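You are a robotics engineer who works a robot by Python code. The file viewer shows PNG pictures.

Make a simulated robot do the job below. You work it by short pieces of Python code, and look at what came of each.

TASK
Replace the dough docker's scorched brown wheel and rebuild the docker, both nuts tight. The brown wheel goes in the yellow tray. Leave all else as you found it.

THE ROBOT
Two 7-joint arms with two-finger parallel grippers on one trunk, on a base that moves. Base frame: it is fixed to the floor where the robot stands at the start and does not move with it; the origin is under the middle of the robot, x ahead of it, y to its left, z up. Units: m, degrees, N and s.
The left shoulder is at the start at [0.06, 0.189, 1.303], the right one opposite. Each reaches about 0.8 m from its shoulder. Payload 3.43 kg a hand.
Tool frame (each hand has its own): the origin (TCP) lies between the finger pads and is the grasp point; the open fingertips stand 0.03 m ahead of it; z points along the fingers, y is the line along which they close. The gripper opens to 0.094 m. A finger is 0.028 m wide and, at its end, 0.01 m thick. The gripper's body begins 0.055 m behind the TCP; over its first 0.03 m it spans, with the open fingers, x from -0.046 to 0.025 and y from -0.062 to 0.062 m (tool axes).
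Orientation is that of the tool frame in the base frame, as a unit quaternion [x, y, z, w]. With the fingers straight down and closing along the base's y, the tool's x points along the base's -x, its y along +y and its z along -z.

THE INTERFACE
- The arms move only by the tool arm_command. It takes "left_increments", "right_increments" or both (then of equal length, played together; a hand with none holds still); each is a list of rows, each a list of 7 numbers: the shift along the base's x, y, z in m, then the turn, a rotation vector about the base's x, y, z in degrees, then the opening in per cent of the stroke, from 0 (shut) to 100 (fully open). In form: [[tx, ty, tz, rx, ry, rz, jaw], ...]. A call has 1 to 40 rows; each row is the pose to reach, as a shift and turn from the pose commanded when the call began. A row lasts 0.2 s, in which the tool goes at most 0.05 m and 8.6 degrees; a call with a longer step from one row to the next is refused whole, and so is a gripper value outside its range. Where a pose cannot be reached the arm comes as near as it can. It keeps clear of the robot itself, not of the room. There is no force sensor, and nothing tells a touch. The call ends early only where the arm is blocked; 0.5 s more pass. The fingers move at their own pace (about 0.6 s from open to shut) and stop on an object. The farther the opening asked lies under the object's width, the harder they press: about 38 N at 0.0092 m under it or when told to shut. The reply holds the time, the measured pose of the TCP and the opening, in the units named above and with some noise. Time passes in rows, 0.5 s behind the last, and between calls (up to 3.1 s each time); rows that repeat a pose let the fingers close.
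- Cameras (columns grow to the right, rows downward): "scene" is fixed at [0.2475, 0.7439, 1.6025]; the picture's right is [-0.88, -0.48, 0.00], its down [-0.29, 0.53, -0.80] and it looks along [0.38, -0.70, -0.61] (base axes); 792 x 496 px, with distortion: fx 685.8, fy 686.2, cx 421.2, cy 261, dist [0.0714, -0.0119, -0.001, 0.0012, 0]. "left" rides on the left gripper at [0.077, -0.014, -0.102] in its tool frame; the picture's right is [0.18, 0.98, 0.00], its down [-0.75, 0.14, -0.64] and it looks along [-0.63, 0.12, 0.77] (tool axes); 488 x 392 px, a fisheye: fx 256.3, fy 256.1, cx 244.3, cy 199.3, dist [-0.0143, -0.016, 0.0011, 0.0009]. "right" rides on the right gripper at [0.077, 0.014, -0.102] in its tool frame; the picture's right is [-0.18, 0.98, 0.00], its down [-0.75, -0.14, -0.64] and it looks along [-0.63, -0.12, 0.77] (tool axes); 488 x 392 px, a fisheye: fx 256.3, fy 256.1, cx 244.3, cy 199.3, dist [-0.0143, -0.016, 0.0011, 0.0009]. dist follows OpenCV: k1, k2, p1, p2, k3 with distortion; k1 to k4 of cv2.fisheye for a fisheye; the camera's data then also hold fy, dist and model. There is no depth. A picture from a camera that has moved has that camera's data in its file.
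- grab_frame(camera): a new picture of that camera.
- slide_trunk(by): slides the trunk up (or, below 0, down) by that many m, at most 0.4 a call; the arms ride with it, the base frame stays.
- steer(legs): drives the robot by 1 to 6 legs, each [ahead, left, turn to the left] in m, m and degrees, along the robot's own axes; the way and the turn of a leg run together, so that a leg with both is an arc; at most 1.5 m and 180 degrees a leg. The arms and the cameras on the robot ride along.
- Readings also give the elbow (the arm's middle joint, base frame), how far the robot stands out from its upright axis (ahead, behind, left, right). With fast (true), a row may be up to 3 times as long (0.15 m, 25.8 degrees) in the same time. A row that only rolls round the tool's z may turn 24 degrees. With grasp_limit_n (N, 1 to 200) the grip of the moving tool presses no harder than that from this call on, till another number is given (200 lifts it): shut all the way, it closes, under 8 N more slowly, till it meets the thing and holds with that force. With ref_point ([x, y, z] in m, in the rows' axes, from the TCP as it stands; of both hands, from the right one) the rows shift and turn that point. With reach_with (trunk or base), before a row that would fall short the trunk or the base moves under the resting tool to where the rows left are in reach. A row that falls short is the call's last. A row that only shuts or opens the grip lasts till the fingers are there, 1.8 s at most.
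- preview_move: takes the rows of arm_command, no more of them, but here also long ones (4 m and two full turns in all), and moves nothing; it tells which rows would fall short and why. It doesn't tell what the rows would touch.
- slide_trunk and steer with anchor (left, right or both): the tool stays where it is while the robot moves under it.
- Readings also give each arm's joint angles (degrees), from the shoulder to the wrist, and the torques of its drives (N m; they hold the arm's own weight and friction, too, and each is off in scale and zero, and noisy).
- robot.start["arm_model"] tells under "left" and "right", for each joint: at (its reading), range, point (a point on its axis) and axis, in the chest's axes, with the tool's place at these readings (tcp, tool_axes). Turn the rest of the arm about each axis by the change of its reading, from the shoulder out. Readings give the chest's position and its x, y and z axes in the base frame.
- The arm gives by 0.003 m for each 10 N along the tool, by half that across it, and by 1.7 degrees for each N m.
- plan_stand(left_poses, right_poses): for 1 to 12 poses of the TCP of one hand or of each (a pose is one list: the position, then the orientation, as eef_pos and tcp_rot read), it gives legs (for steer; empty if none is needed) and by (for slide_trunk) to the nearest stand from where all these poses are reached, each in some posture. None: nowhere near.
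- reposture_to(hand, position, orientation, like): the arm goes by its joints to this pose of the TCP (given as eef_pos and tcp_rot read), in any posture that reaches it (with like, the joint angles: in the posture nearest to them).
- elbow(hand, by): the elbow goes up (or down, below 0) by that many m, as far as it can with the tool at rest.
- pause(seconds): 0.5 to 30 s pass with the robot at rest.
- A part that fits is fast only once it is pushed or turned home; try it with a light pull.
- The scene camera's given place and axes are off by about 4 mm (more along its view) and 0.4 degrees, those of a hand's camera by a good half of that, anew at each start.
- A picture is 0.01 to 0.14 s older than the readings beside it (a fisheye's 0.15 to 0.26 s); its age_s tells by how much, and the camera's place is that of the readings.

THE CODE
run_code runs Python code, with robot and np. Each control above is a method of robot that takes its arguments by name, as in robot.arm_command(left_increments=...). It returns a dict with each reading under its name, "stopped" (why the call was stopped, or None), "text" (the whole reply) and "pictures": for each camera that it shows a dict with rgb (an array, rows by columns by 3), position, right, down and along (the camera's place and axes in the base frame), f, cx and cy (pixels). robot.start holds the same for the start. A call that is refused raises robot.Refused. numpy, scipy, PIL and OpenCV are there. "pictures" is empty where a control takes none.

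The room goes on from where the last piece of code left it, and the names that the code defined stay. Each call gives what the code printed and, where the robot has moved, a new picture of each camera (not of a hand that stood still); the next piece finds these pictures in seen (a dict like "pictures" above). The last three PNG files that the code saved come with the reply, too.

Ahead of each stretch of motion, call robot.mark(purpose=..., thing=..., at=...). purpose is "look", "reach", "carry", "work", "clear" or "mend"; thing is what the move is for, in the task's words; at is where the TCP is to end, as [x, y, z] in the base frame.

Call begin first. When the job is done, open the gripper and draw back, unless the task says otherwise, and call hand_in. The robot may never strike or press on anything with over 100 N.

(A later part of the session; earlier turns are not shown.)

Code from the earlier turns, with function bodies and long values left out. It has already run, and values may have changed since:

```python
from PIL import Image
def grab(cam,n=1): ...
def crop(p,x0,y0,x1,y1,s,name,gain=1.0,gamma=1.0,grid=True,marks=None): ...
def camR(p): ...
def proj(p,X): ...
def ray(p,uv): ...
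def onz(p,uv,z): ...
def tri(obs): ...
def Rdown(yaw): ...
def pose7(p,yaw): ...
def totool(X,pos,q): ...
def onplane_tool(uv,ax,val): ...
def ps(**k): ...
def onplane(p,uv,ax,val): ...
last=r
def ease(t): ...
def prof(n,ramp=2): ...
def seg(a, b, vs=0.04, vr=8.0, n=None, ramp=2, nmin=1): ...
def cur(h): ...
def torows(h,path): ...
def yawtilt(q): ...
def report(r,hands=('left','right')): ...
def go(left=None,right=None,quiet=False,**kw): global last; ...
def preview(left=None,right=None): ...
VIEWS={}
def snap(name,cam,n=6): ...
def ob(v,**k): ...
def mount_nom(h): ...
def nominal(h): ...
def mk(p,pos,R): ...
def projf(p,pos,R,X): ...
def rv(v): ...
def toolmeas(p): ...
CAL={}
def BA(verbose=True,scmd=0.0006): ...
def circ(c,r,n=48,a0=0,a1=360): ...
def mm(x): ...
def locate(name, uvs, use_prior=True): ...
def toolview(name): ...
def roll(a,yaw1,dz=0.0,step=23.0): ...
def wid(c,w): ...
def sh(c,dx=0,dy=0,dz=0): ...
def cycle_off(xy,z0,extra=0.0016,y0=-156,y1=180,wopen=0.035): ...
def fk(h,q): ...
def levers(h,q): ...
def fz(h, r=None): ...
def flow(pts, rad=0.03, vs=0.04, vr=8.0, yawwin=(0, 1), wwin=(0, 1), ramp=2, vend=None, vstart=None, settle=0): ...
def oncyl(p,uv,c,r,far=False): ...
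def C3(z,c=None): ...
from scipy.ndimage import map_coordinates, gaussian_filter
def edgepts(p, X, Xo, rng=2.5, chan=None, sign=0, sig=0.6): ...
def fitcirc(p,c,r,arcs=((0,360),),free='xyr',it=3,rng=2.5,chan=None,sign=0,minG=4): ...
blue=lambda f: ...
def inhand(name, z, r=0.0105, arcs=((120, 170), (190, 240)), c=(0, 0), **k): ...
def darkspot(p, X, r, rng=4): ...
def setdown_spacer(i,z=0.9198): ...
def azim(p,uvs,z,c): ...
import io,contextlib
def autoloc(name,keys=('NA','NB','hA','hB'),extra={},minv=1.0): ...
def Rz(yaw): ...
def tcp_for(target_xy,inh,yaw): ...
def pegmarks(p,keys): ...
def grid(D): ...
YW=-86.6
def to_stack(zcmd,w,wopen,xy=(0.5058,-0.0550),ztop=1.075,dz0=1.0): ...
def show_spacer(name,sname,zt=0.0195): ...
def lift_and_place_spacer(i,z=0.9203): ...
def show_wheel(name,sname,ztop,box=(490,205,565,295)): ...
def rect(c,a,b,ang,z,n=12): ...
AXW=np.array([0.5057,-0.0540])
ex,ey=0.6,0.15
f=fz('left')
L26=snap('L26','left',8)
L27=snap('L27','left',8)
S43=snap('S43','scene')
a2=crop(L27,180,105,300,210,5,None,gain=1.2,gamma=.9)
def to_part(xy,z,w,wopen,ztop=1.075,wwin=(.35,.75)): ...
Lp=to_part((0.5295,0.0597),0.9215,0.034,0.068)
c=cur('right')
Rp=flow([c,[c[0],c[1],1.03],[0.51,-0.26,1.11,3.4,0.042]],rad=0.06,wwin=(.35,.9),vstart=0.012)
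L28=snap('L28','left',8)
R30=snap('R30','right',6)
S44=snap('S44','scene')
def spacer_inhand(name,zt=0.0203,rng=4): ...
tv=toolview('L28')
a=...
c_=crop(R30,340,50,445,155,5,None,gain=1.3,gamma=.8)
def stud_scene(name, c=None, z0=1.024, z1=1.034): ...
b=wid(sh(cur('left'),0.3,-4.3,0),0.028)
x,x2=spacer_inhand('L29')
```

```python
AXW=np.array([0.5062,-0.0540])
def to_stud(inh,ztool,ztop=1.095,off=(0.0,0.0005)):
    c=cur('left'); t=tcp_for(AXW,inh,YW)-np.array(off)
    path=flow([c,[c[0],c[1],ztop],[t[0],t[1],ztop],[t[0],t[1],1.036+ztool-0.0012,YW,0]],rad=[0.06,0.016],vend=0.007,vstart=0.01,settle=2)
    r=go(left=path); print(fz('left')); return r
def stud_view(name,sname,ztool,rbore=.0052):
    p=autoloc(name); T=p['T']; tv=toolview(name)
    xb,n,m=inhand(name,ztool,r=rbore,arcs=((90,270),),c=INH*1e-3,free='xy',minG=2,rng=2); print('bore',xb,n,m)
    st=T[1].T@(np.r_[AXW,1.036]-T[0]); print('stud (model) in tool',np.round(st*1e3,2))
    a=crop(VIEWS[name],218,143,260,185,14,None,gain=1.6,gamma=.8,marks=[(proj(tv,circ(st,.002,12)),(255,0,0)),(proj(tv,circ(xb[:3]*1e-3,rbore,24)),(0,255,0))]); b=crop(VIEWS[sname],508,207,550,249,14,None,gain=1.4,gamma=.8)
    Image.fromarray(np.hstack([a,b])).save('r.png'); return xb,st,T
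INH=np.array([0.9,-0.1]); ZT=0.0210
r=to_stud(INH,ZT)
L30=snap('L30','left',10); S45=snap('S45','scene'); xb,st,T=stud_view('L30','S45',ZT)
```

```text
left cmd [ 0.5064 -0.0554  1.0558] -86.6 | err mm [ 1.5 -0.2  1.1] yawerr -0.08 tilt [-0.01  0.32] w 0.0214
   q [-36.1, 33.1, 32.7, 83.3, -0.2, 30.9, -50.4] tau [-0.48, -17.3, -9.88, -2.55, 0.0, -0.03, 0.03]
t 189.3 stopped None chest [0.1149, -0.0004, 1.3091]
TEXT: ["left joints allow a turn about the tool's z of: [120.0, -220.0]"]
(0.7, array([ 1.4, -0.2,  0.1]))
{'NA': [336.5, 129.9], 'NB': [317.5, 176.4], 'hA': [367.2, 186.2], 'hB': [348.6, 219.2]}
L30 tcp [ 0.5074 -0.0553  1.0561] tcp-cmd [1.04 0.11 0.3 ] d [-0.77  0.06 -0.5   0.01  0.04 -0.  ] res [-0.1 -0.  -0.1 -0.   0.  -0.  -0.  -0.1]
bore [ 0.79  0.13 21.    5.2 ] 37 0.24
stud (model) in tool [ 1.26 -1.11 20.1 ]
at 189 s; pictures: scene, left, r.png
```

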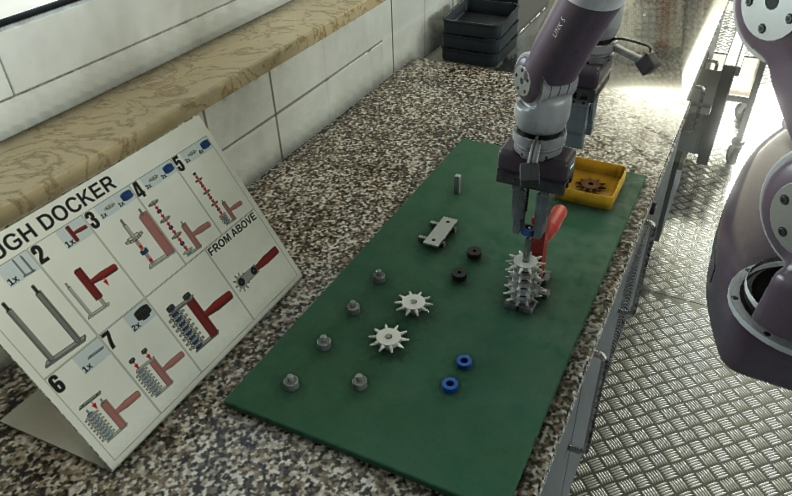

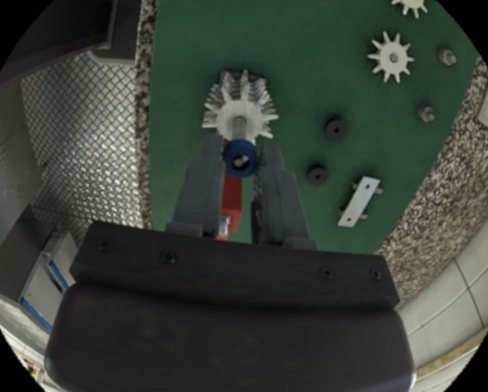

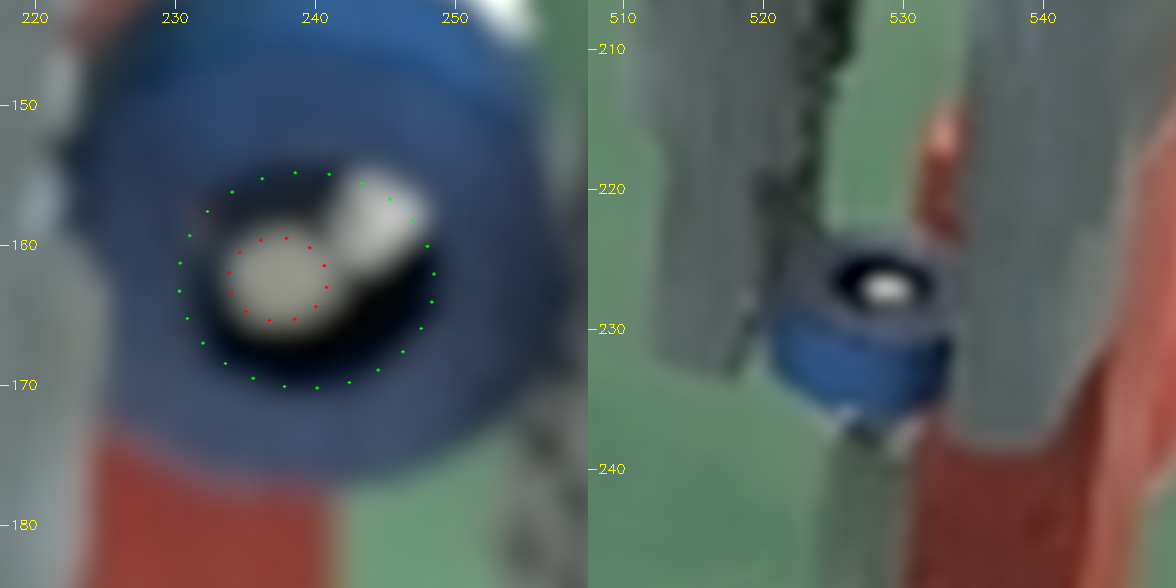

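```python
def insert(ex,ey,zseat,ztool,first=13.0):
    c=cur('left')
    r=go(left=[sh(c,ex,ey,-first*s) for s in(.15,.38,.61,.81,1)]); f=fz('left'); print(f)
    if f[0]>-4:
        b=cur('left'); b[2]=zseat+ztool-0.0011; b[0]-=0.0005
        r=go(left=seg(cur('left'),b,vs=0.009)+[b]); print(fz('left')); return True
    return False
ok=insert(-1.1,0.3,0.9855,ZT)
L31=snap('L31','left',8); S46=snap('S46','scene'); p=autoloc('L31')
a=crop(L31,195,115,285,200,6,None,gain=1.3,gamma=.8); b=crop(S46,495,220,560,293,7,None,gain=1.3,gamma=.8)
Image.fromarray(np.hstack([a,b[:510]])).save('r.png')
```

```text
left cmd [ 0.5053 -0.0551  1.0428] -86.6 | err mm [-1.3 -1.4  0.4] yawerr -0.08 tilt [0.07 0.25] w 0.0214
   q [-36.3, 34.4, 33.5, 83.0, -0.2, 29.1, -50.2] tau [-0.39, -17.03, -9.37, -2.17, -0.03, 0.22, 0.01]
t 190.6 stopped None chest [0.1137, -0.0011, 1.3102]
TEXT: ["left joints allow a turn about the tool's z of: [120.0, -220.0]"]
(-0.2, array([ 0.7, -1.3, -1.2]))
left cmd [ 0.5048 -0.0551  1.0054] -86.6 | err mm [-0.5 -0.4  0.6] yawerr -0.08 tilt [0.07 0.25] w 0.0214
   q [-36.2, 39.7, 34.7, 80.0, -0.3, 25.6, -50.2] tau [-0.52, -17.51, -8.95, -1.78, -0.01, 0.28, 0.01]
t 192.6 stopped None chest [0.1137, -0.001, 1.3102]
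TEXT: ["left joints allow a turn about the tool's z of: [120.0, -220.0]"]
(-0.1, array([ 1.1, -1.9, -1.5]))
{'NA': [353.2, 152.4], 'NB': [328.9, 203.2], 'hA': [382.4, 211.3]}
L31 tcp [ 0.5052 -0.0548  1.0066] tcp-cmd [0.46 0.32 1.17] d [ 0.43  0.25 -0.09  0.01 -0.01  0.  ] res [ 0.   0.1  0.2 -0.1 -0.1  0. ]
at 193 s; pictures: scene, left, r.png
```

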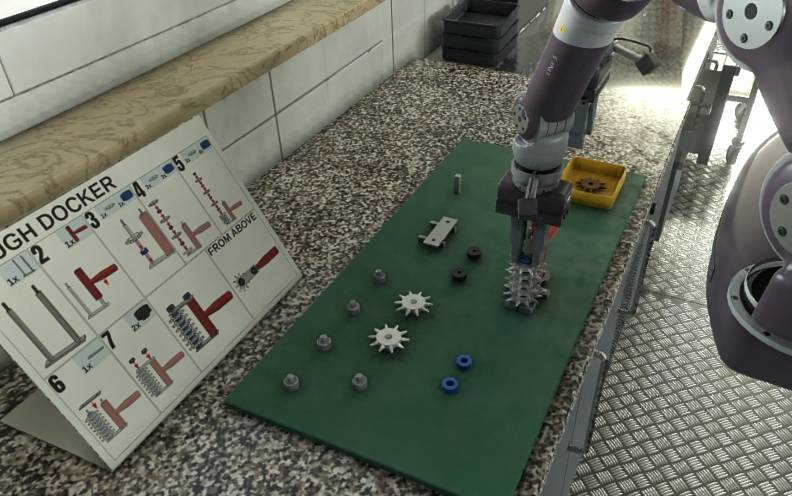

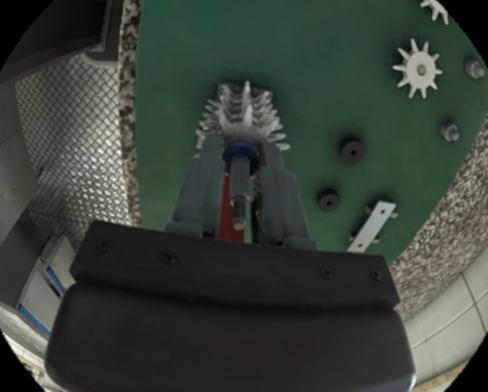

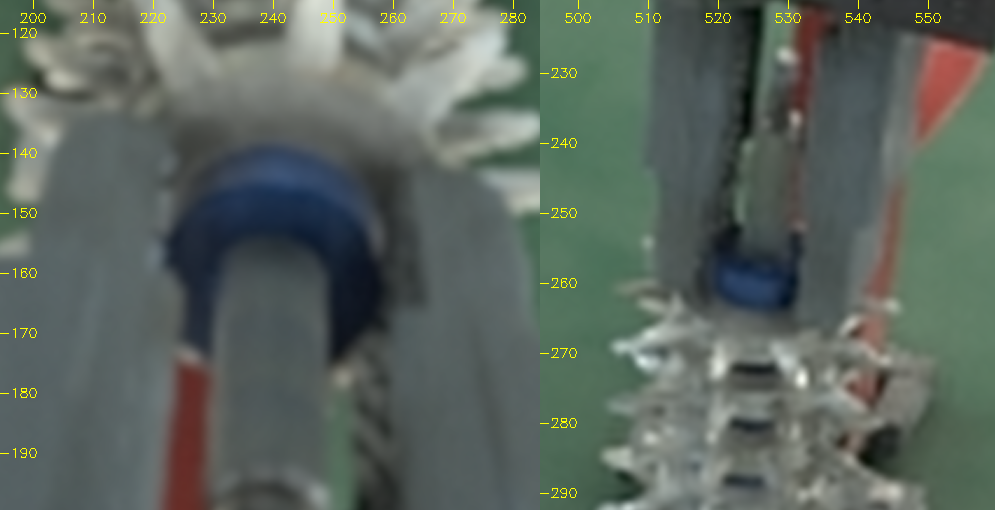

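```python
def wheel_inhand(name,zt=0.0172,rng=4):
    x,n,m=inhand(name,zt,r=.0179,arcs=((0,360),),free='xy',rng=rng); x2,n2,m2=inhand(name,zt,r=.0179,arcs=((0,360),),c=x[:2]*1e-3,free='xyz'); print('wheel',x,n,m,'free z',x2); return x
def wheel_pic(name,x):
    tv=toolview(name); sp=np.array([[x[0]*1e-3+.030*np.cos(a),x[1]*1e-3+.030*np.sin(a),x[2]*1e-3+.004] for a in np.radians(np.arange(0,360,36))])
    return crop(VIEWS[name],175,105,305,210,5,None,gain=1.3,gamma=.8,marks=[(proj(tv,circ(x[:3]*1e-3,.0179,48)),(255,0,0)),(proj(tv,sp),(0,255,0))])
robot.mark(purpose="reach",thing="second white wheel",at=[0.6454,0.044,0.9295])
r=go(left=to_part((0.6454,0.0436),0.9288,0.070,0.034,wwin=(.3,.7))); print(fz('left'))
L32=snap('L32','left',8); S47=snap('S47','scene'); x=wheel_inhand('L32'); print(stud_scene('S47'))
Image.fromarray(np.hstack([wheel_pic('L32',x),crop(S47,495,220,565,295,7,None,gain=1.3,gamma=.8)])).save('r.png')
```

```text
left cmd [0.6454 0.0436 0.9288] -86.6 | err mm [ 0.3 -1.4 -0.4] yawerr -0.16 tilt [-0.    0.16] w 0.0696
   q [-17.1, 68.3, 22.7, 52.5, -0.1, 36.5, -69.6] tau [-0.89, -21.29, -9.9, -2.68, -0.02, -0.07, 0.03]
t 196.4 stopped None chest [0.1139, -0.0012, 1.31]
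TEXT: ["left joints allow a turn about the tool's z of: [100.0, -240.0]"]
(0.5, array([ 1.9, -1.5, -2. ]))
wheel [-0.74  0.14 17.2  17.9 ] 67 0.39 free z [ 0.59  0.18 15.12 17.9 ]
0.11
at 196 s; pictures: scene, left, r.png
```

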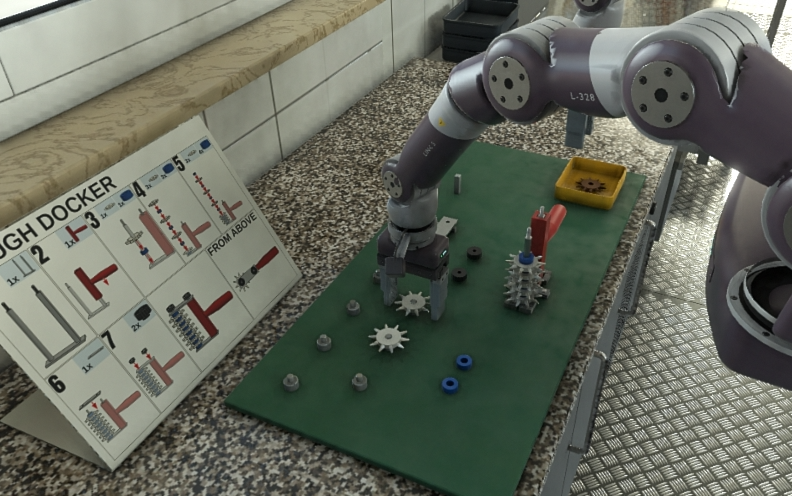

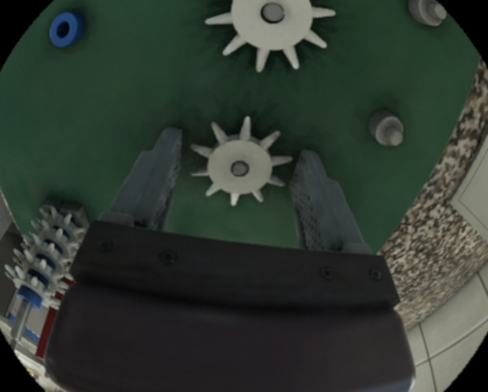

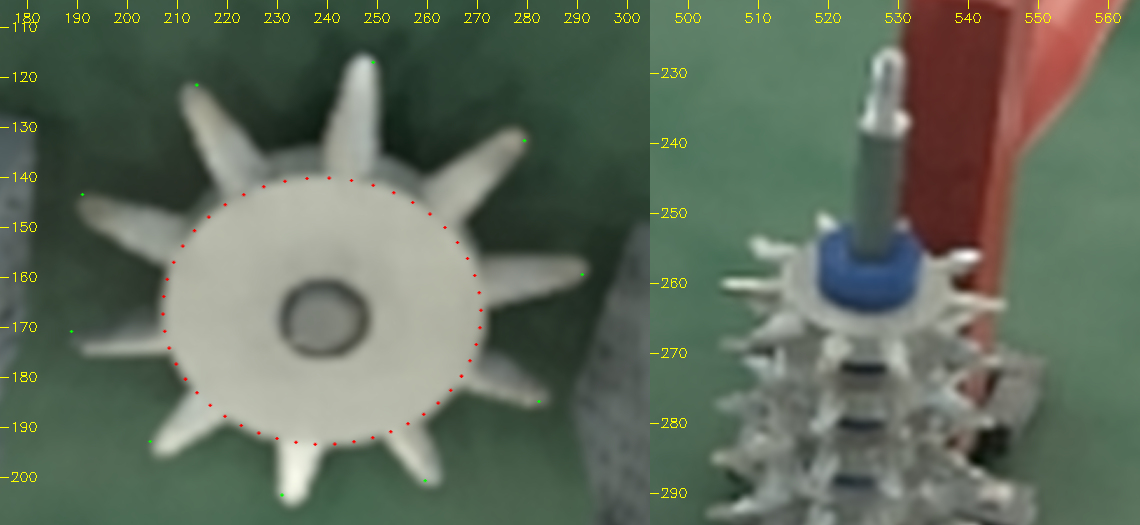

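```python
robot.mark(purpose="carry",thing="second white wheel onto the axle",at=[0.5057,-0.054,1.010])
b=wid(sh(cur('left'),0,0,0.5),0.064)
r=go(left=[b,wid(b,0),wid(b,0)],grasp_limit_n=16)
L33=snap('L33','left',8); p=locate('L33',{}); ZT=float(np.clip(p['T'][0][2]-0.9122,.0158,.0175)); x=wheel_inhand('L33',ZT); INH=x[:2]
AXW=np.array([0.5057,-0.0540])
if 0.055<last['left_grip_width']<0.059:
    r=to_stud(INH,ZT,off=(0.0003,0.0003))
    L34=snap('L34','left',10); S48=snap('S48','scene'); xb,st,T=stud_view('L34','S48',ZT)
```

```text
left cmd [0.6454 0.0436 0.9293] -86.6 | err mm [ 0.2 -0.9 -0.8] yawerr -0.16 tilt [ 0.01 -0.32] w 0.0568
   q [-16.9, 68.1, 22.8, 52.7, 0.3, 36.3, -70.1] tau [-0.21, -20.88, -10.2, -2.82, 0.06, 0.04, 0.01]
t 197.8 stopped None chest [0.1138, -0.0011, 1.31]
TEXT: ["left joints allow a turn about the tool's z of: [100.0, -240.0]"]
L33 tcp [0.646  0.0437 0.9286] tcp-cmd [ 0.63  0.06 -0.72] d [0. 0. 0. 0. 0. 0.] res 
wheel [-0.77 -0.08 16.38 17.9 ] 70 0.26 free z [-0.2  -0.15 15.56 17.9 ]
left cmd [ 0.5054 -0.0535  1.0512] -86.6 | err mm [ 0.5 -0.2 -0.8] yawerr -0.24 tilt [-0.09  0.24] w 0.0568
   q [-36.0, 33.0, 33.6, 83.5, -0.3, 30.0, -50.5] tau [-0.48, -17.02, -9.81, -2.61, -0.01, 0.1, 0.02]
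t 201.8 stopped None chest [0.1133, -0.0011, 1.3098]
TEXT: ["left joints allow a turn about the tool's z of: [120.0, -220.0]"]
(0.6, array([ 1. , -0.1,  1.1]))
{'NA': [338.2, 134.0], 'hA': [368.8, 189.9]}
L34 tcp [ 0.5057 -0.0528  1.0511] tcp-cmd [ 0.22  0.7  -0.1 ] d [ 0.49  0.24  0.22  0.01 -0.02  0.01] res [ 0.1 -0.   0.   0. ]
bore [-0.53 -0.12 16.38  5.2 ] 37 0.0
stud (model) in tool [-1.24 -0.01 15.08]
at 202 s; pictures: scene, left, r.png
```

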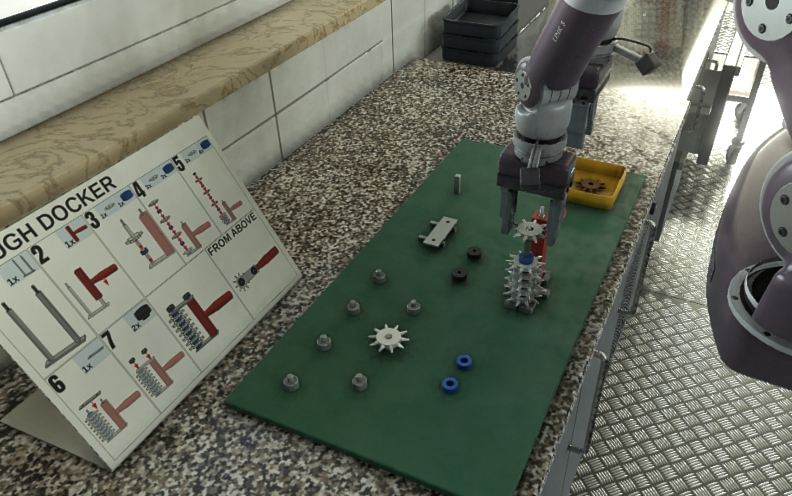

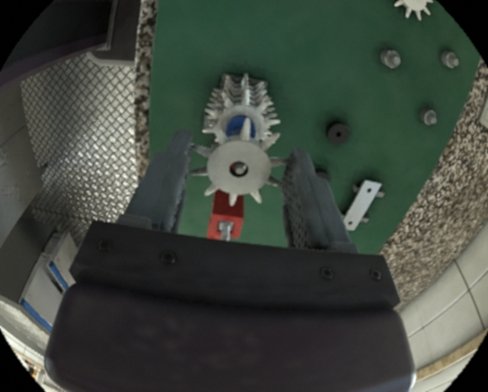

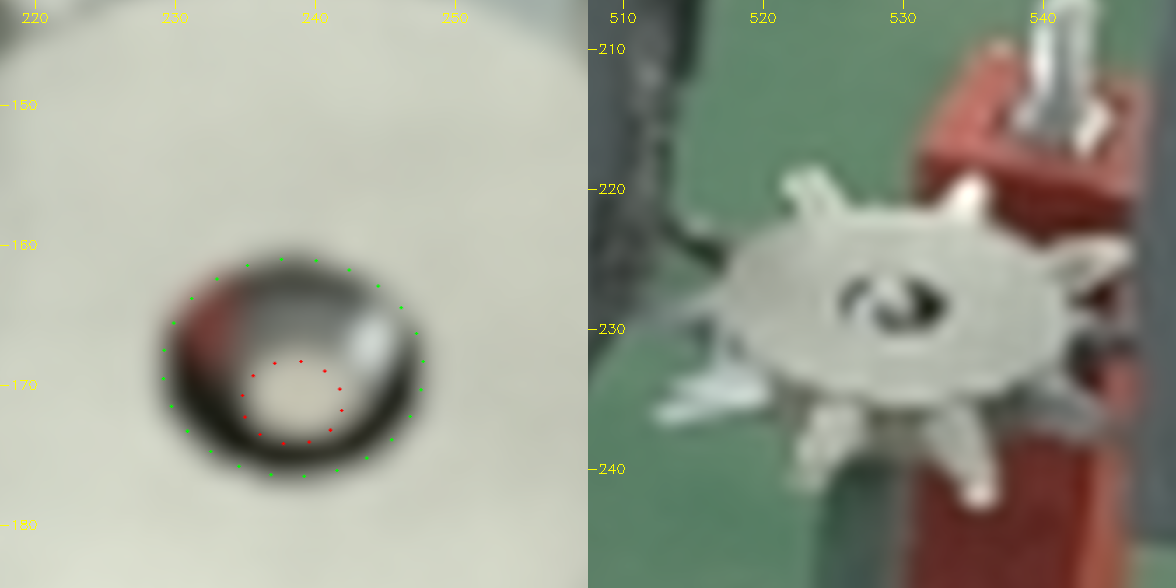

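```python
ok=insert(0.3,-0.5,0.9935,ZT,first=12)
L35=snap('L35','left',6); p=autoloc('L35'); print('wheel top',p['T'][0][2]-ZT); wheel_inhand('L35',ZT)
if ok and fz('left')[0]>-8:
    robot.mark(purpose="reach",thing="second spacer",at=[0.527,0.11,0.922])
    # spacer places seen from the third spacer's pose
    q=locate('L28',{}); s2=fitcirc(q,[.526,.111,.9012],.0053,rng=6,minG=2,free='xy')[0]; print('spacer 2 at',s2)
    r=go(left=to_part((s2[0]+0.0003,s2[1]-0.0012),0.9213,0.034,0.068)); print(fz('left'))
    L36=snap('L36','left',8); S49=snap('S49','scene'); x,x2=spacer_inhand('L36'); tv=toolview('L36'); print(stud_scene('S49'))
    a=crop(L36,200,120,280,195,7,None,gain=1.5,gamma=.8,marks=[(proj(tv,circ(x[:3]*1e-3,.0107,36)),(255,0,0)),(proj(tv,circ(x2[:3]*1e-3,x2[3]*1e-3,20)),(0,255,0))])
    Image.fromarray(np.hstack([a,crop(S49,495,220,565,295,7,None,gain=1.3,gamma=.8)])).save('r.png')
```

```text
left cmd [ 0.5057 -0.054   1.0392] -86.6 | err mm [ 0.9 -1.3  3.9] yawerr -0.16 tilt [-0.09  0.24] w 0.0568
   q [-36.2, 34.6, 33.6, 82.4, -0.5, 29.5, -50.1] tau [-0.27, -12.23, -7.31, -2.0, -0.04, -0.47, 0.01]
t 203.0 stopped None chest [0.1106, 0.0003, 1.3104]
TEXT: ["left joints allow a turn about the tool's z of: [120.0, -220.0]"]
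(-9.1, array([-11. ,  -7.8,  -2.3]))
{'NA': [341.6, 135.8], 'hA': [372.0, 192.7]}
L35 tcp [ 0.5055 -0.0549  1.0428] tcp-cmd [-0.21 -0.9   3.6 ] d [-0.88 -0.15 -0.46 -0.    0.04 -0.01] res [-0.1 -0.1 -0.1  0. ]
wheel top 1.0264018990972545
wheel [-0.71 -0.13 16.38 17.9 ] 66 0.13 free z [-0.32 -0.17 15.77 17.9 ]
at 203 s; pictures: scene, left
```

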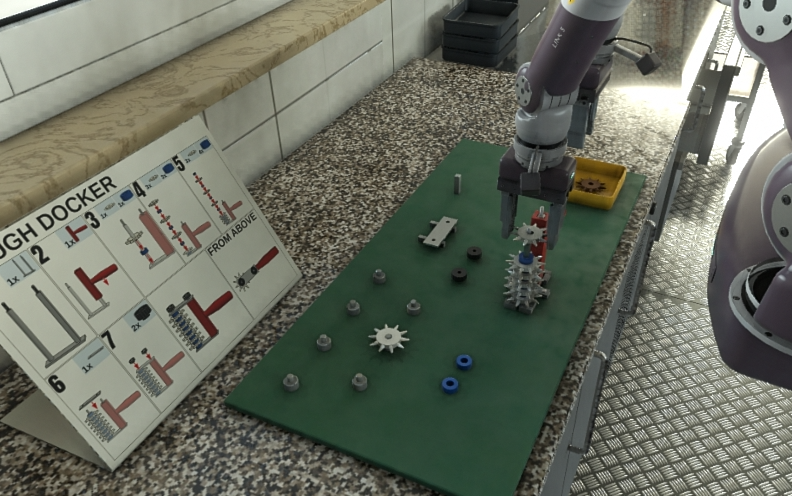

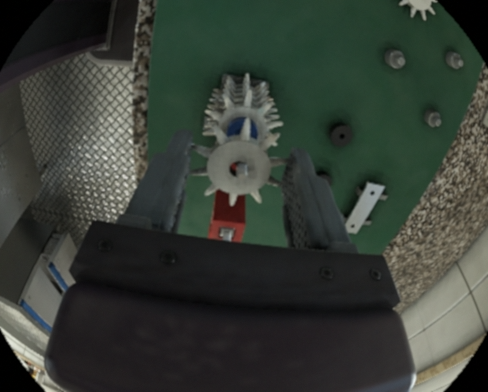

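```python
L35=snap('L35','left',10); S49=snap('S49','scene'); xb,st,T=stud_view('L35','S49',ZT)
tv=toolview('L35')
a=crop(L35,218,148,262,192,14,None,gain=1.4,gamma=.8,marks=[(proj(tv,circ(st,.002,12)),(255,0,0)),(proj(tv,circ(xb[:3]*1e-3,.0052,24)),(0,255,0)),(proj(tv,circ([xb[0]*1e-3,xb[1]*1e-3,st[2]],.002,12)),(0,255,255))]); b=crop(S49,508,211,552,255,14,None,gain=1.4,gamma=.8)
Image.fromarray(np.hstack([a,b])).save('r.png')
```

```text
{'NA': [341.6, 135.8], 'hA': [372.0, 192.6]}
L35 tcp [ 0.5055 -0.0549  1.0428] tcp-cmd [-0.23 -0.91  3.65] d [-0.89 -0.17 -0.41 -0.    0.03 -0.01] res [-0.1 -0.1 -0.1  0.1]
bore [-0.75 -0.01 16.38  5.2 ] 27 0.14
stud (model) in tool [0.89 0.25 6.83]
at 203 s; pictures: r.png
```

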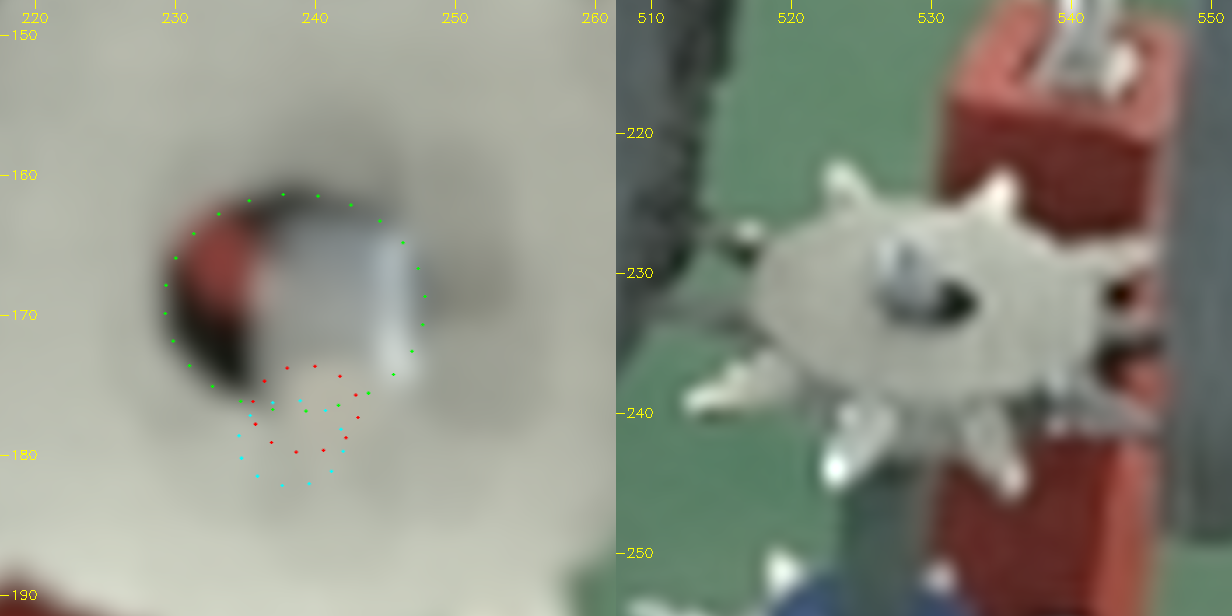

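```python
robot.mark(purpose="mend",thing="second white wheel caught on the axle's shoulder",at=[0.5062,-0.0535,1.044])
c=cur('left'); b=sh(c,0.6,0.9,4.6)
r=go(left=[sh(c,0.2,0.3,3),b,b]); print(fz('left'))
def stud_view2(name,sname,ztool,inh):
    p=autoloc(name); T=p['T']; tv=toolview(name); st=T[1].T@(np.r_[AXW,1.036]-T[0]); print('stud (model) in tool',np.round(st*1e3,2),'part',inh)
    a=crop(VIEWS[name],218,146,262,190,14,None,gain=1.3,gamma=1.3,marks=[(proj(tv,circ(st,.002,12)),(255,0,0)),(proj(tv,circ([inh[0]*1e-3,inh[1]*1e-3,ztool],.0052,24)),(0,255,0)),(proj(tv,circ([inh[0]*1e-3,inh[1]*1e-3,st[2]],.002,12)),(0,255,255))]); b=crop(VIEWS[sname],508,209,552,253,14,None,gain=1.4,gamma=.9)
    Image.fromarray(np.hstack([a,b])).save('r.png')
L36=snap('L36','left',10); S50=snap('S50','scene'); ZT=0.016; x=wheel_inhand('L36',ZT); stud_view2('L36','S50',ZT,x[:2])
```

```text
left cmd [ 0.5063 -0.0531  1.0438] -86.6 | err mm [-0.1 -0.9  0.7] yawerr -0.24 tilt [-0.17  0.16] w 0.0568
   q [-36.1, 34.1, 33.7, 82.9, -0.3, 29.4, -50.4] tau [-0.5, -16.94, -10.13, -2.44, -0.02, 0.07, -0.01]
t 203.9 stopped None chest [0.1137, -0.0013, 1.3099]
TEXT: ["left joints allow a turn about the tool's z of: [120.0, -220.0]"]
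(0.7, array([0.6, 1. , 0.4]))
wheel [-0.49 -0.13 16.   17.9 ] 63 0.12 free z [-0.45 -0.13 15.93 17.9 ]
{'NA': [340.8, 137.2], 'hA': [371.1, 193.8]}
L36 tcp [ 0.5055 -0.0528  1.0435] tcp-cmd [-0.8   0.32 -0.32] d [-0.63  0.73 -0.82  0.03  0.05  0.02] res [-0.1 -0.1 -0.  -0.2]
stud (model) in tool [-1.24  0.11  7.46] part [-0.49 -0.13]
at 204 s; pictures: scene, r.png
```

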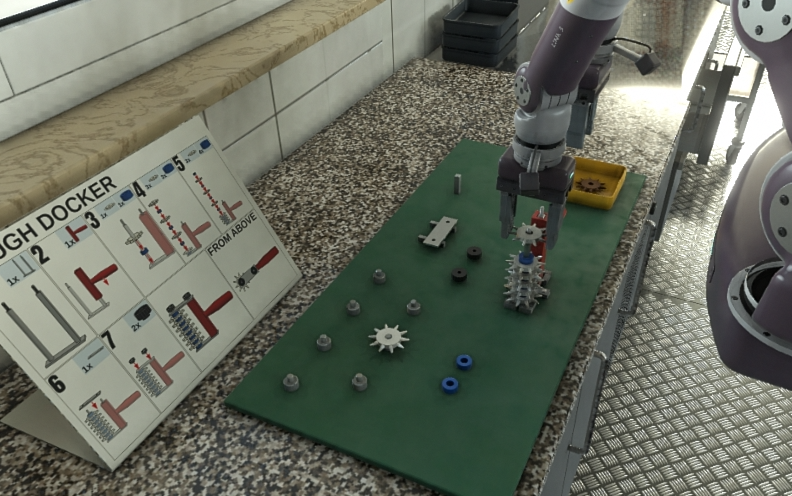

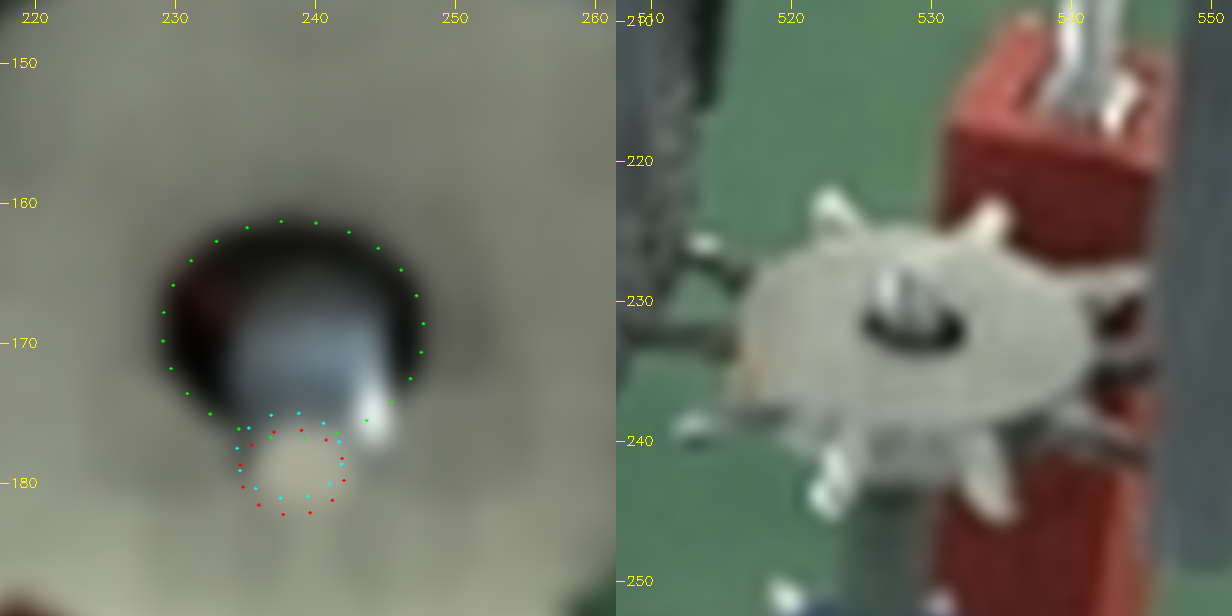

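```python
def insert2(ex,ey,zseat,ztool,first=4.5):
    c=cur('left')
    r=go(left=[sh(c,ex,ey,-first*s) for s in(.25,.65,1)]); f=fz('left'); print(f)
    if f[0]>-3:
        b=cur('left'); b[2]=zseat+ztool-0.0008; b[0]-=0.0005
        r=go(left=seg(cur('left'),b,vs=0.009)+[b]); print(fz('left')); return True
    return False
robot.mark(purpose="carry",thing="second white wheel onto the axle",at=[0.5057,-0.054,1.0095])
ok=insert2(0.5,0.0,0.9935,ZT)
L37=snap('L37','left',8); S51=snap('S51','scene'); x=wheel_inhand('L37',ZT)
if not ok: stud_view2('L37','S51',ZT,x[:2])
else:
    p=autoloc('L37'); print('wheel top',p['T'][0][2]-ZT)
```

```text
left cmd [ 0.5068 -0.0531  1.0393] -86.6 | err mm [-1.5 -0.5  0.4] yawerr -0.24 tilt [-0.17  0.16] w 0.0568
   q [-36.0, 35.0, 33.9, 82.3, -0.3, 29.0, -50.5] tau [-0.55, -16.61, -9.91, -2.62, -0.1, -0.03, 0.03]
t 204.9 stopped None chest [0.1137, -0.0015, 1.3099]
TEXT: ["left joints allow a turn about the tool's z of: [120.0, -220.0]"]
(0.1, array([-0.4,  0.4,  1.9]))
left cmd [ 0.5063 -0.0531  1.0087] -86.6 | err mm [-0.1 -1.9 -0. ] yawerr -0.24 tilt [-0.17  0.32] w 0.0568
   q [-36.0, 39.5, 34.7, 79.7, -0.3, 26.3, -50.5] tau [-0.38, -18.39, -10.1, -2.44, -0.07, -0.2, 0.03]
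t 206.3 stopped None chest [0.1137, -0.0015, 1.3099]
TEXT: ["left joints allow a turn about the tool's z of: [120.0, -220.0]"]
(2.6, array([3.2, 1.7, 2.7]))
wheel [-0.49 -0.2  16.   17.9 ] 58 0.14 free z [-0.57 -0.19 16.14 17.9 ]
{'NA': [350.6, 151.6], 'hA': [380.4, 210.1]}
L37 tcp [ 0.5074 -0.054   1.0088] tcp-cmd [ 1.06 -0.91  0.13] d [-0.04  0.35  0.02  0.   -0.01 -0.  ] res [ 0.1 -0.2 -0.   0.2]
wheel top 0.9928309186508848
at 206 s; pictures: scene, left
```

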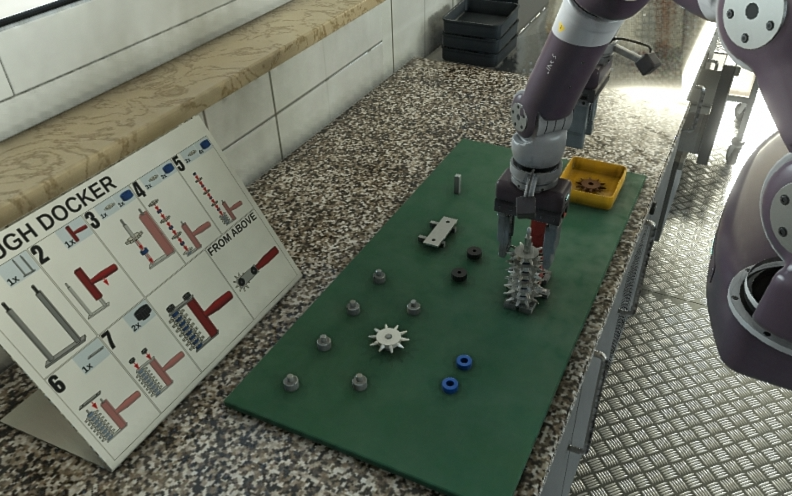

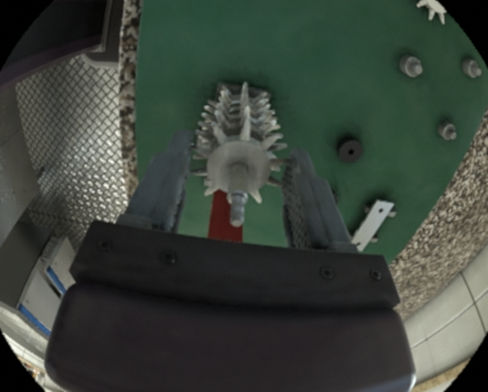

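```python
robot.mark(purpose="reach",thing="second spacer",at=[0.527,0.11,0.922])
with contextlib.redirect_stdout(io.StringIO()):
    q=locate('L28',{}); q2=locate('L15',{})
s2=fitcirc(q,[.526,.111,.9012],.0053,rng=6,minG=2,free='xy')[0]; s1=fitcirc(q2,[.525,.160,.9012],.0053,rng=6,minG=2,free='xy')[0]; print('spacers',s2,s1)
pS=mk(S51,*CAL['sc']); print('scene',fitcirc(pS,s2[:3],.0053,free='xy')[0],fitcirc(pS,s1[:3],.0053,free='xy')[0])
r=go(left=to_part((s2[0]+0.0005,s2[1]-0.0012),0.9213,0.034,0.068)); print(fz('left'))
L38=snap('L38','left',8); S52=snap('S52','scene'); x,x2=spacer_inhand('L38'); tv=toolview('L38'); print(stud_scene('S52'))
a=crop(L38,200,120,280,195,7,None,gain=1.5,gamma=.8,marks=[(proj(tv,circ(x[:3]*1e-3,.0107,36)),(255,0,0)),(proj(tv,circ(x2[:3]*1e-3,x2[3]*1e-3,20)),(0,255,0))])
Image.fromarray(np.hstack([a,crop(S52,495,220,565,295,7,None,gain=1.3,gamma=.8)])).save('r.png')
```

```text
spacers [0.5267 0.1103 0.9012 0.0053] [0.5256 0.1589 0.9012 0.0053]
scene [0.5261 0.1101 0.9012 0.0053] [0.5243 0.1582 0.9012 0.0053]
left cmd [0.5272 0.1091 0.9213] -86.6 | err mm [-0.8 -0.3  0.8] yawerr 0.16 tilt [0.08 0.08] w 0.0334
   q [-12.6, 46.9, 42.3, 79.5, -0.3, 11.2, -73.5] tau [-0.5, -15.81, -7.15, -1.07, 0.08, 0.13, -0.06]
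t 210.4 stopped None chest [0.114, -0.0009, 1.31]
TEXT: ["left joints allow a turn about the tool's z of: [100.0, -240.0]"]
(-1.2, array([-0.9, -2.8,  7.3]))
spacer outline [ 0.55  0.2  20.3  10.7 ] 23 0.01 bore [ 0.83  0.25 20.3   5.24] 73 0.1
-0.3
at 210 s; pictures: scene, left, r.png
```

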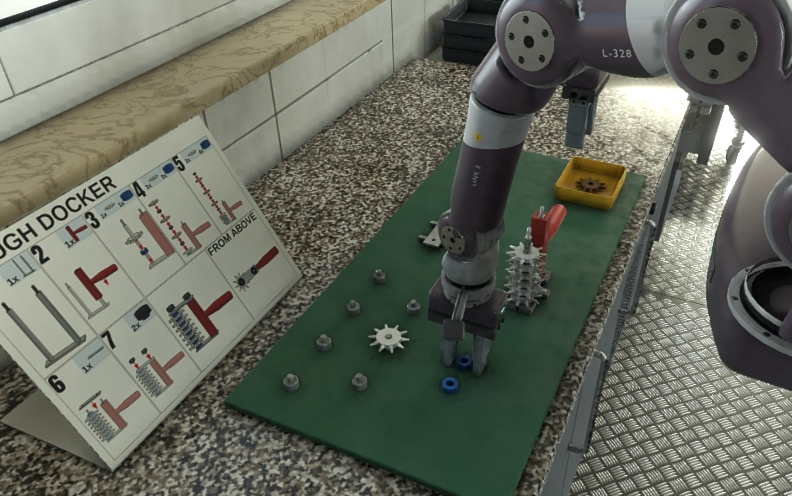

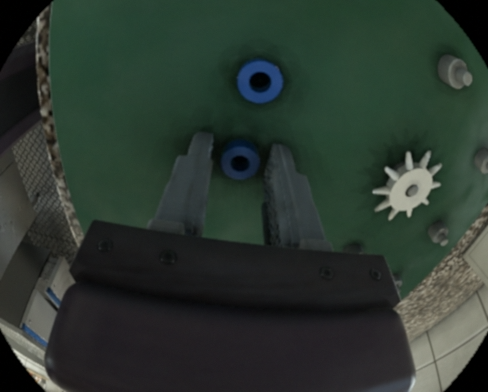

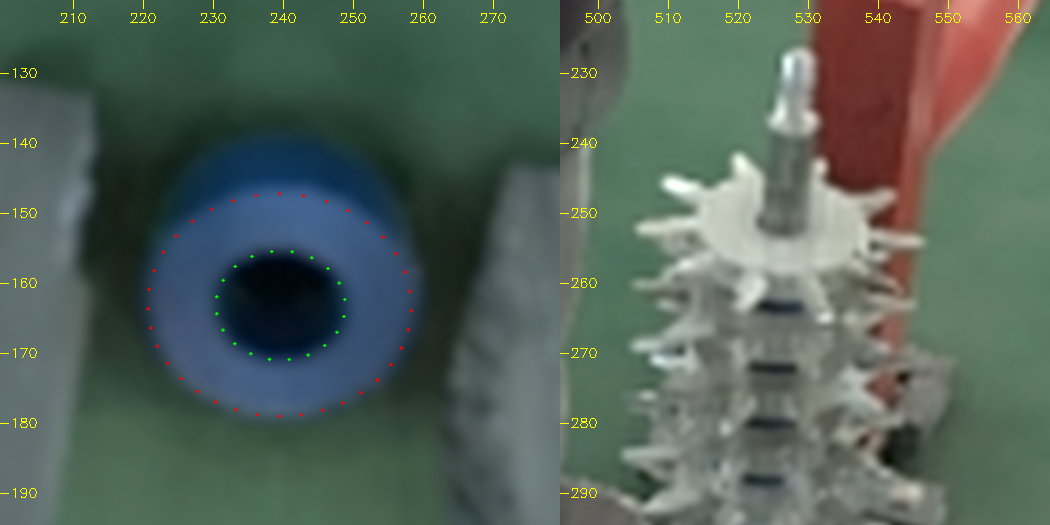

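```python
def to_stud2(inh,ztool,ztop=1.095,off=(0.0005,0.0002)):
    c=cur('left'); t=tcp_for(AXW,inh,YW)-np.array(off)
    path=flow([c,[c[0],c[1],ztop],[t[0],t[1],ztop],[t[0],t[1],1.0212+0.008+ztool-0.0005,YW,0]],rad=[0.06,0.016],vend=0.007,vstart=0.01,settle=2)
    r=go(left=path); print(fz('left')); return r
robot.mark(purpose="carry",thing="second spacer onto the axle",at=[0.506,-0.054,1.022])
b=wid(cur('left'),0.028)
r=go(left=[b,wid(b,0),wid(b,0)],grasp_limit_n=14)
L39=snap('L39','left',8); ZT=0.0207; x,x2=spacer_inhand('L39',ZT); INH=x2[:2]
AXW=np.array([0.5062,-0.0539])
if 0.019<last['left_grip_width']<0.023:
    r=to_stud2(INH,ZT)
    L40=snap('L40','left',10); S53=snap('S53','scene'); stud_view2('L40','S53',ZT,INH)
```

```text
left cmd [0.5272 0.1091 0.9213] -86.6 | err mm [-0.7 -0.   0.8] yawerr -0.08 tilt [0. 0.] w 0.0214
   q [-12.5, 47.0, 42.2, 79.4, 0.1, 11.4, -74.3] tau [-1.01, -15.63, -6.87, -0.79, 0.04, 0.23, -0.01]
t 212.3 stopped None chest [0.1137, -0.001, 1.31]
TEXT: ["left joints allow a turn about the tool's z of: [100.0, -240.0]"]
spacer outline [ 0.1  -0.09 20.7  10.7 ] 22 0.11 bore [ 0.29 -0.1  20.7   5.3 ] 73 0.12
left cmd [ 0.5058 -0.0544  1.0494] -86.6 | err mm [-0.2  1.  -0.4] yawerr -0.08 tilt [-0.08  0.08] w 0.0214
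   q [-36.0, 33.5, 33.4, 83.3, 0.0, 29.8, -50.7] tau [-0.7, -16.34, -10.16, -2.48, -0.03, 0.1, 0.0]
t 216.3 stopped None chest [0.1137, -0.0015, 1.3099]
TEXT: ["left joints allow a turn about the tool's z of: [120.0, -220.0]"]
(-0.1, array([-0.8,  0.9,  0.3]))
{'NA': [339.3, 134.6], 'NB': [319.7, 181.2], 'hA': [369.6, 190.8], 'hB': [350.6, 223.4]}
L40 tcp [ 0.5057 -0.0533  1.049 ] tcp-cmd [-0.13  1.08 -0.42] d [-0.58  0.24 -0.23  0.    0.02 -0.  ] res [-0.  -0.2 -0.1 -0.   0.1 -0.  -0.1  0.1]
stud (model) in tool [-0.67  0.5  12.98] part [ 0.29 -0.1 ]
at 216 s; pictures: scene, left, r.png
```

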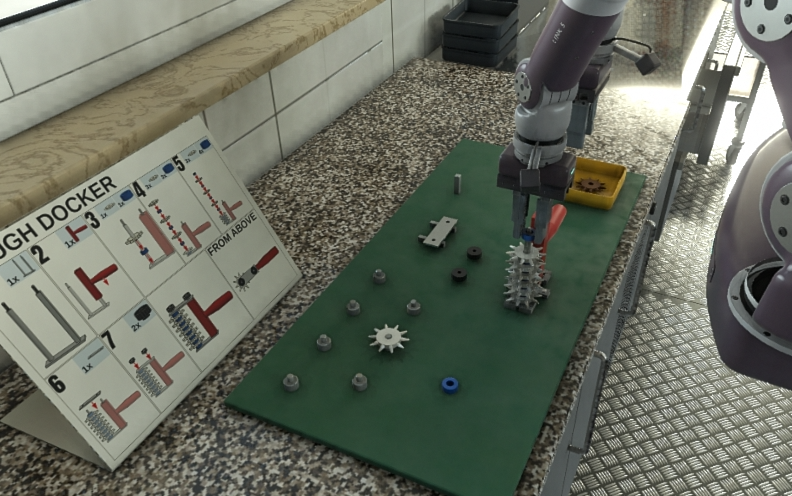

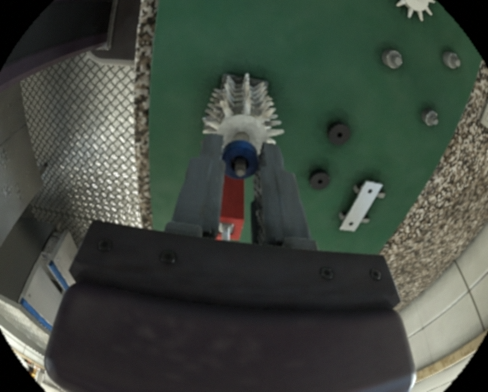

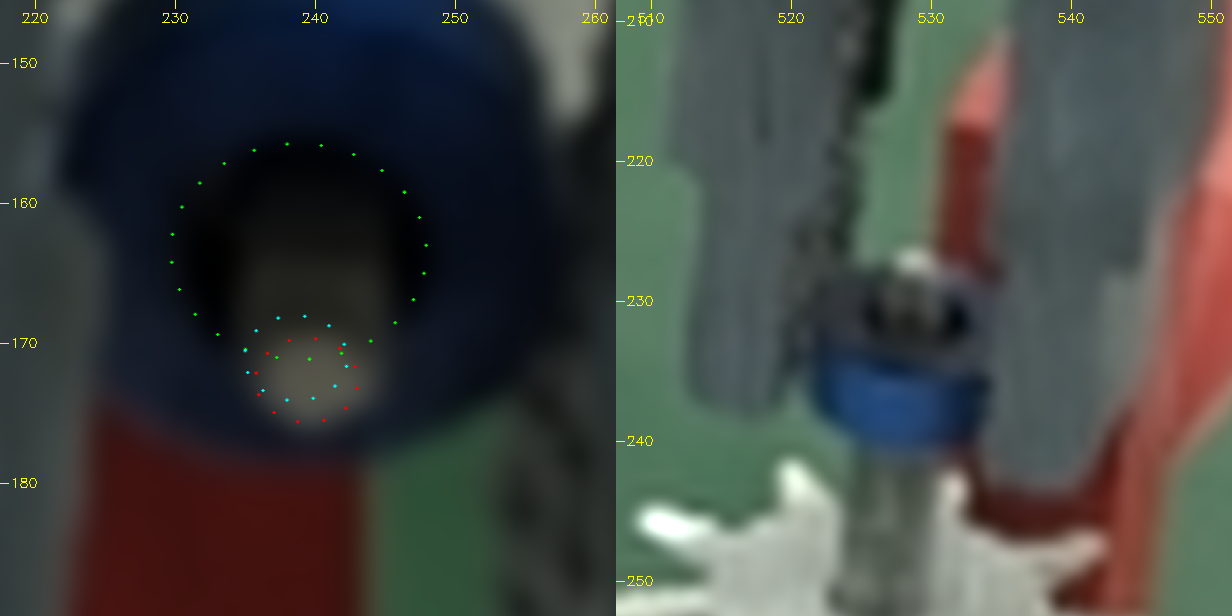

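```python
ok=insert2(0.5,-0.7,1.0015,ZT,first=5)
L41=snap('L41','left',8); S54=snap('S54','scene')
if not ok: stud_view2('L41','S54',ZT,INH)
else:
    p=autoloc('L41'); print('spacer top',p['T'][0][2]-ZT)
    robot.mark(purpose="reach",thing="first white wheel",at=[0.640,0.128,0.9295])
    r=go(left=to_part((0.6405,0.1280),0.9290,0.070,0.034,wwin=(.25,.65))); print(fz('left'))
    L42=snap('L42','left',8); S55=snap('S55','scene'); x=wheel_inhand('L42',.0165); print(stud_scene('S55'))
    Image.fromarray(np.hstack([wheel_pic('L42',x),crop(S55,495,220,565,295,7,None,gain=1.3,gamma=.8)])).save('r.png')
```

```text
left cmd [ 0.5063 -0.0551  1.0444] -86.6 | err mm [ 0.4 -0.2 -1. ] yawerr -0.08 tilt [-0.08 -0.08] w 0.0214
   q [-36.0, 34.4, 33.5, 82.8, 0.0, 29.3, -50.7] tau [0.08, -15.88, -9.06, -2.11, 0.01, 0.29, -0.02]
t 217.4 stopped None chest [0.1138, -0.0015, 1.3099]
TEXT: ["left joints allow a turn about the tool's z of: [120.0, -220.0]"]
(-2.2, array([-2.1, -2.4, -1.7]))
left cmd [ 0.5058 -0.0551  1.0214] -86.6 | err mm [-0.6 -0.5  0.9] yawerr -0.08 tilt [-0.08  0.08] w 0.0214
   q [-36.1, 37.5, 34.2, 81.0, 0.0, 27.3, -50.5] tau [-0.57, -17.7, -9.58, -2.17, 0.03, -0.03, 0.01]
t 218.4 stopped None chest [0.1139, -0.0015, 1.3099]
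TEXT: ["left joints allow a turn about the tool's z of: [120.0, -220.0]"]
(0.9, array([ 1.8, -0.3, -0.1]))
{'NA': [346.9, 143.7], 'NB': [324.7, 192.7], 'hA': [376.6, 201.8]}
L41 tcp [ 0.5064 -0.0552  1.0236] tcp-cmd [ 0.59 -0.08  2.18] d [ 0.89  0.11  0.8  -0.01 -0.05  0.01] res [ 0.1 -0.1  0.   0.1  0.2  0.1]
spacer top 1.0028801473319293
left cmd [0.6405 0.128  0.929 ] -86.6 | err mm [-1.2 -0.7 -1.2] yawerr 0.0 tilt [0.16 0.17] w 0.0705
   q [-7.5, 62.9, 27.0, 58.9, -0.4, 31.1, -78.9] tau [-0.6, -20.64, -9.68, -2.62, -0.04, -0.08, 0.01]
t 222.2 stopped None chest [0.1143, -0.0001, 1.309]
TEXT: ["left joints allow a turn about the tool's z of: [90.0, -250.0]"]
(1.1, array([ 2.2, -0.9,  0.3]))
wheel [-0.49  0.25 16.5  17.9 ] 71 0.14 free z [-0.79  0.3  16.96 17.9 ]
0.37
at 222 s; pictures: scene, left, r.png
```

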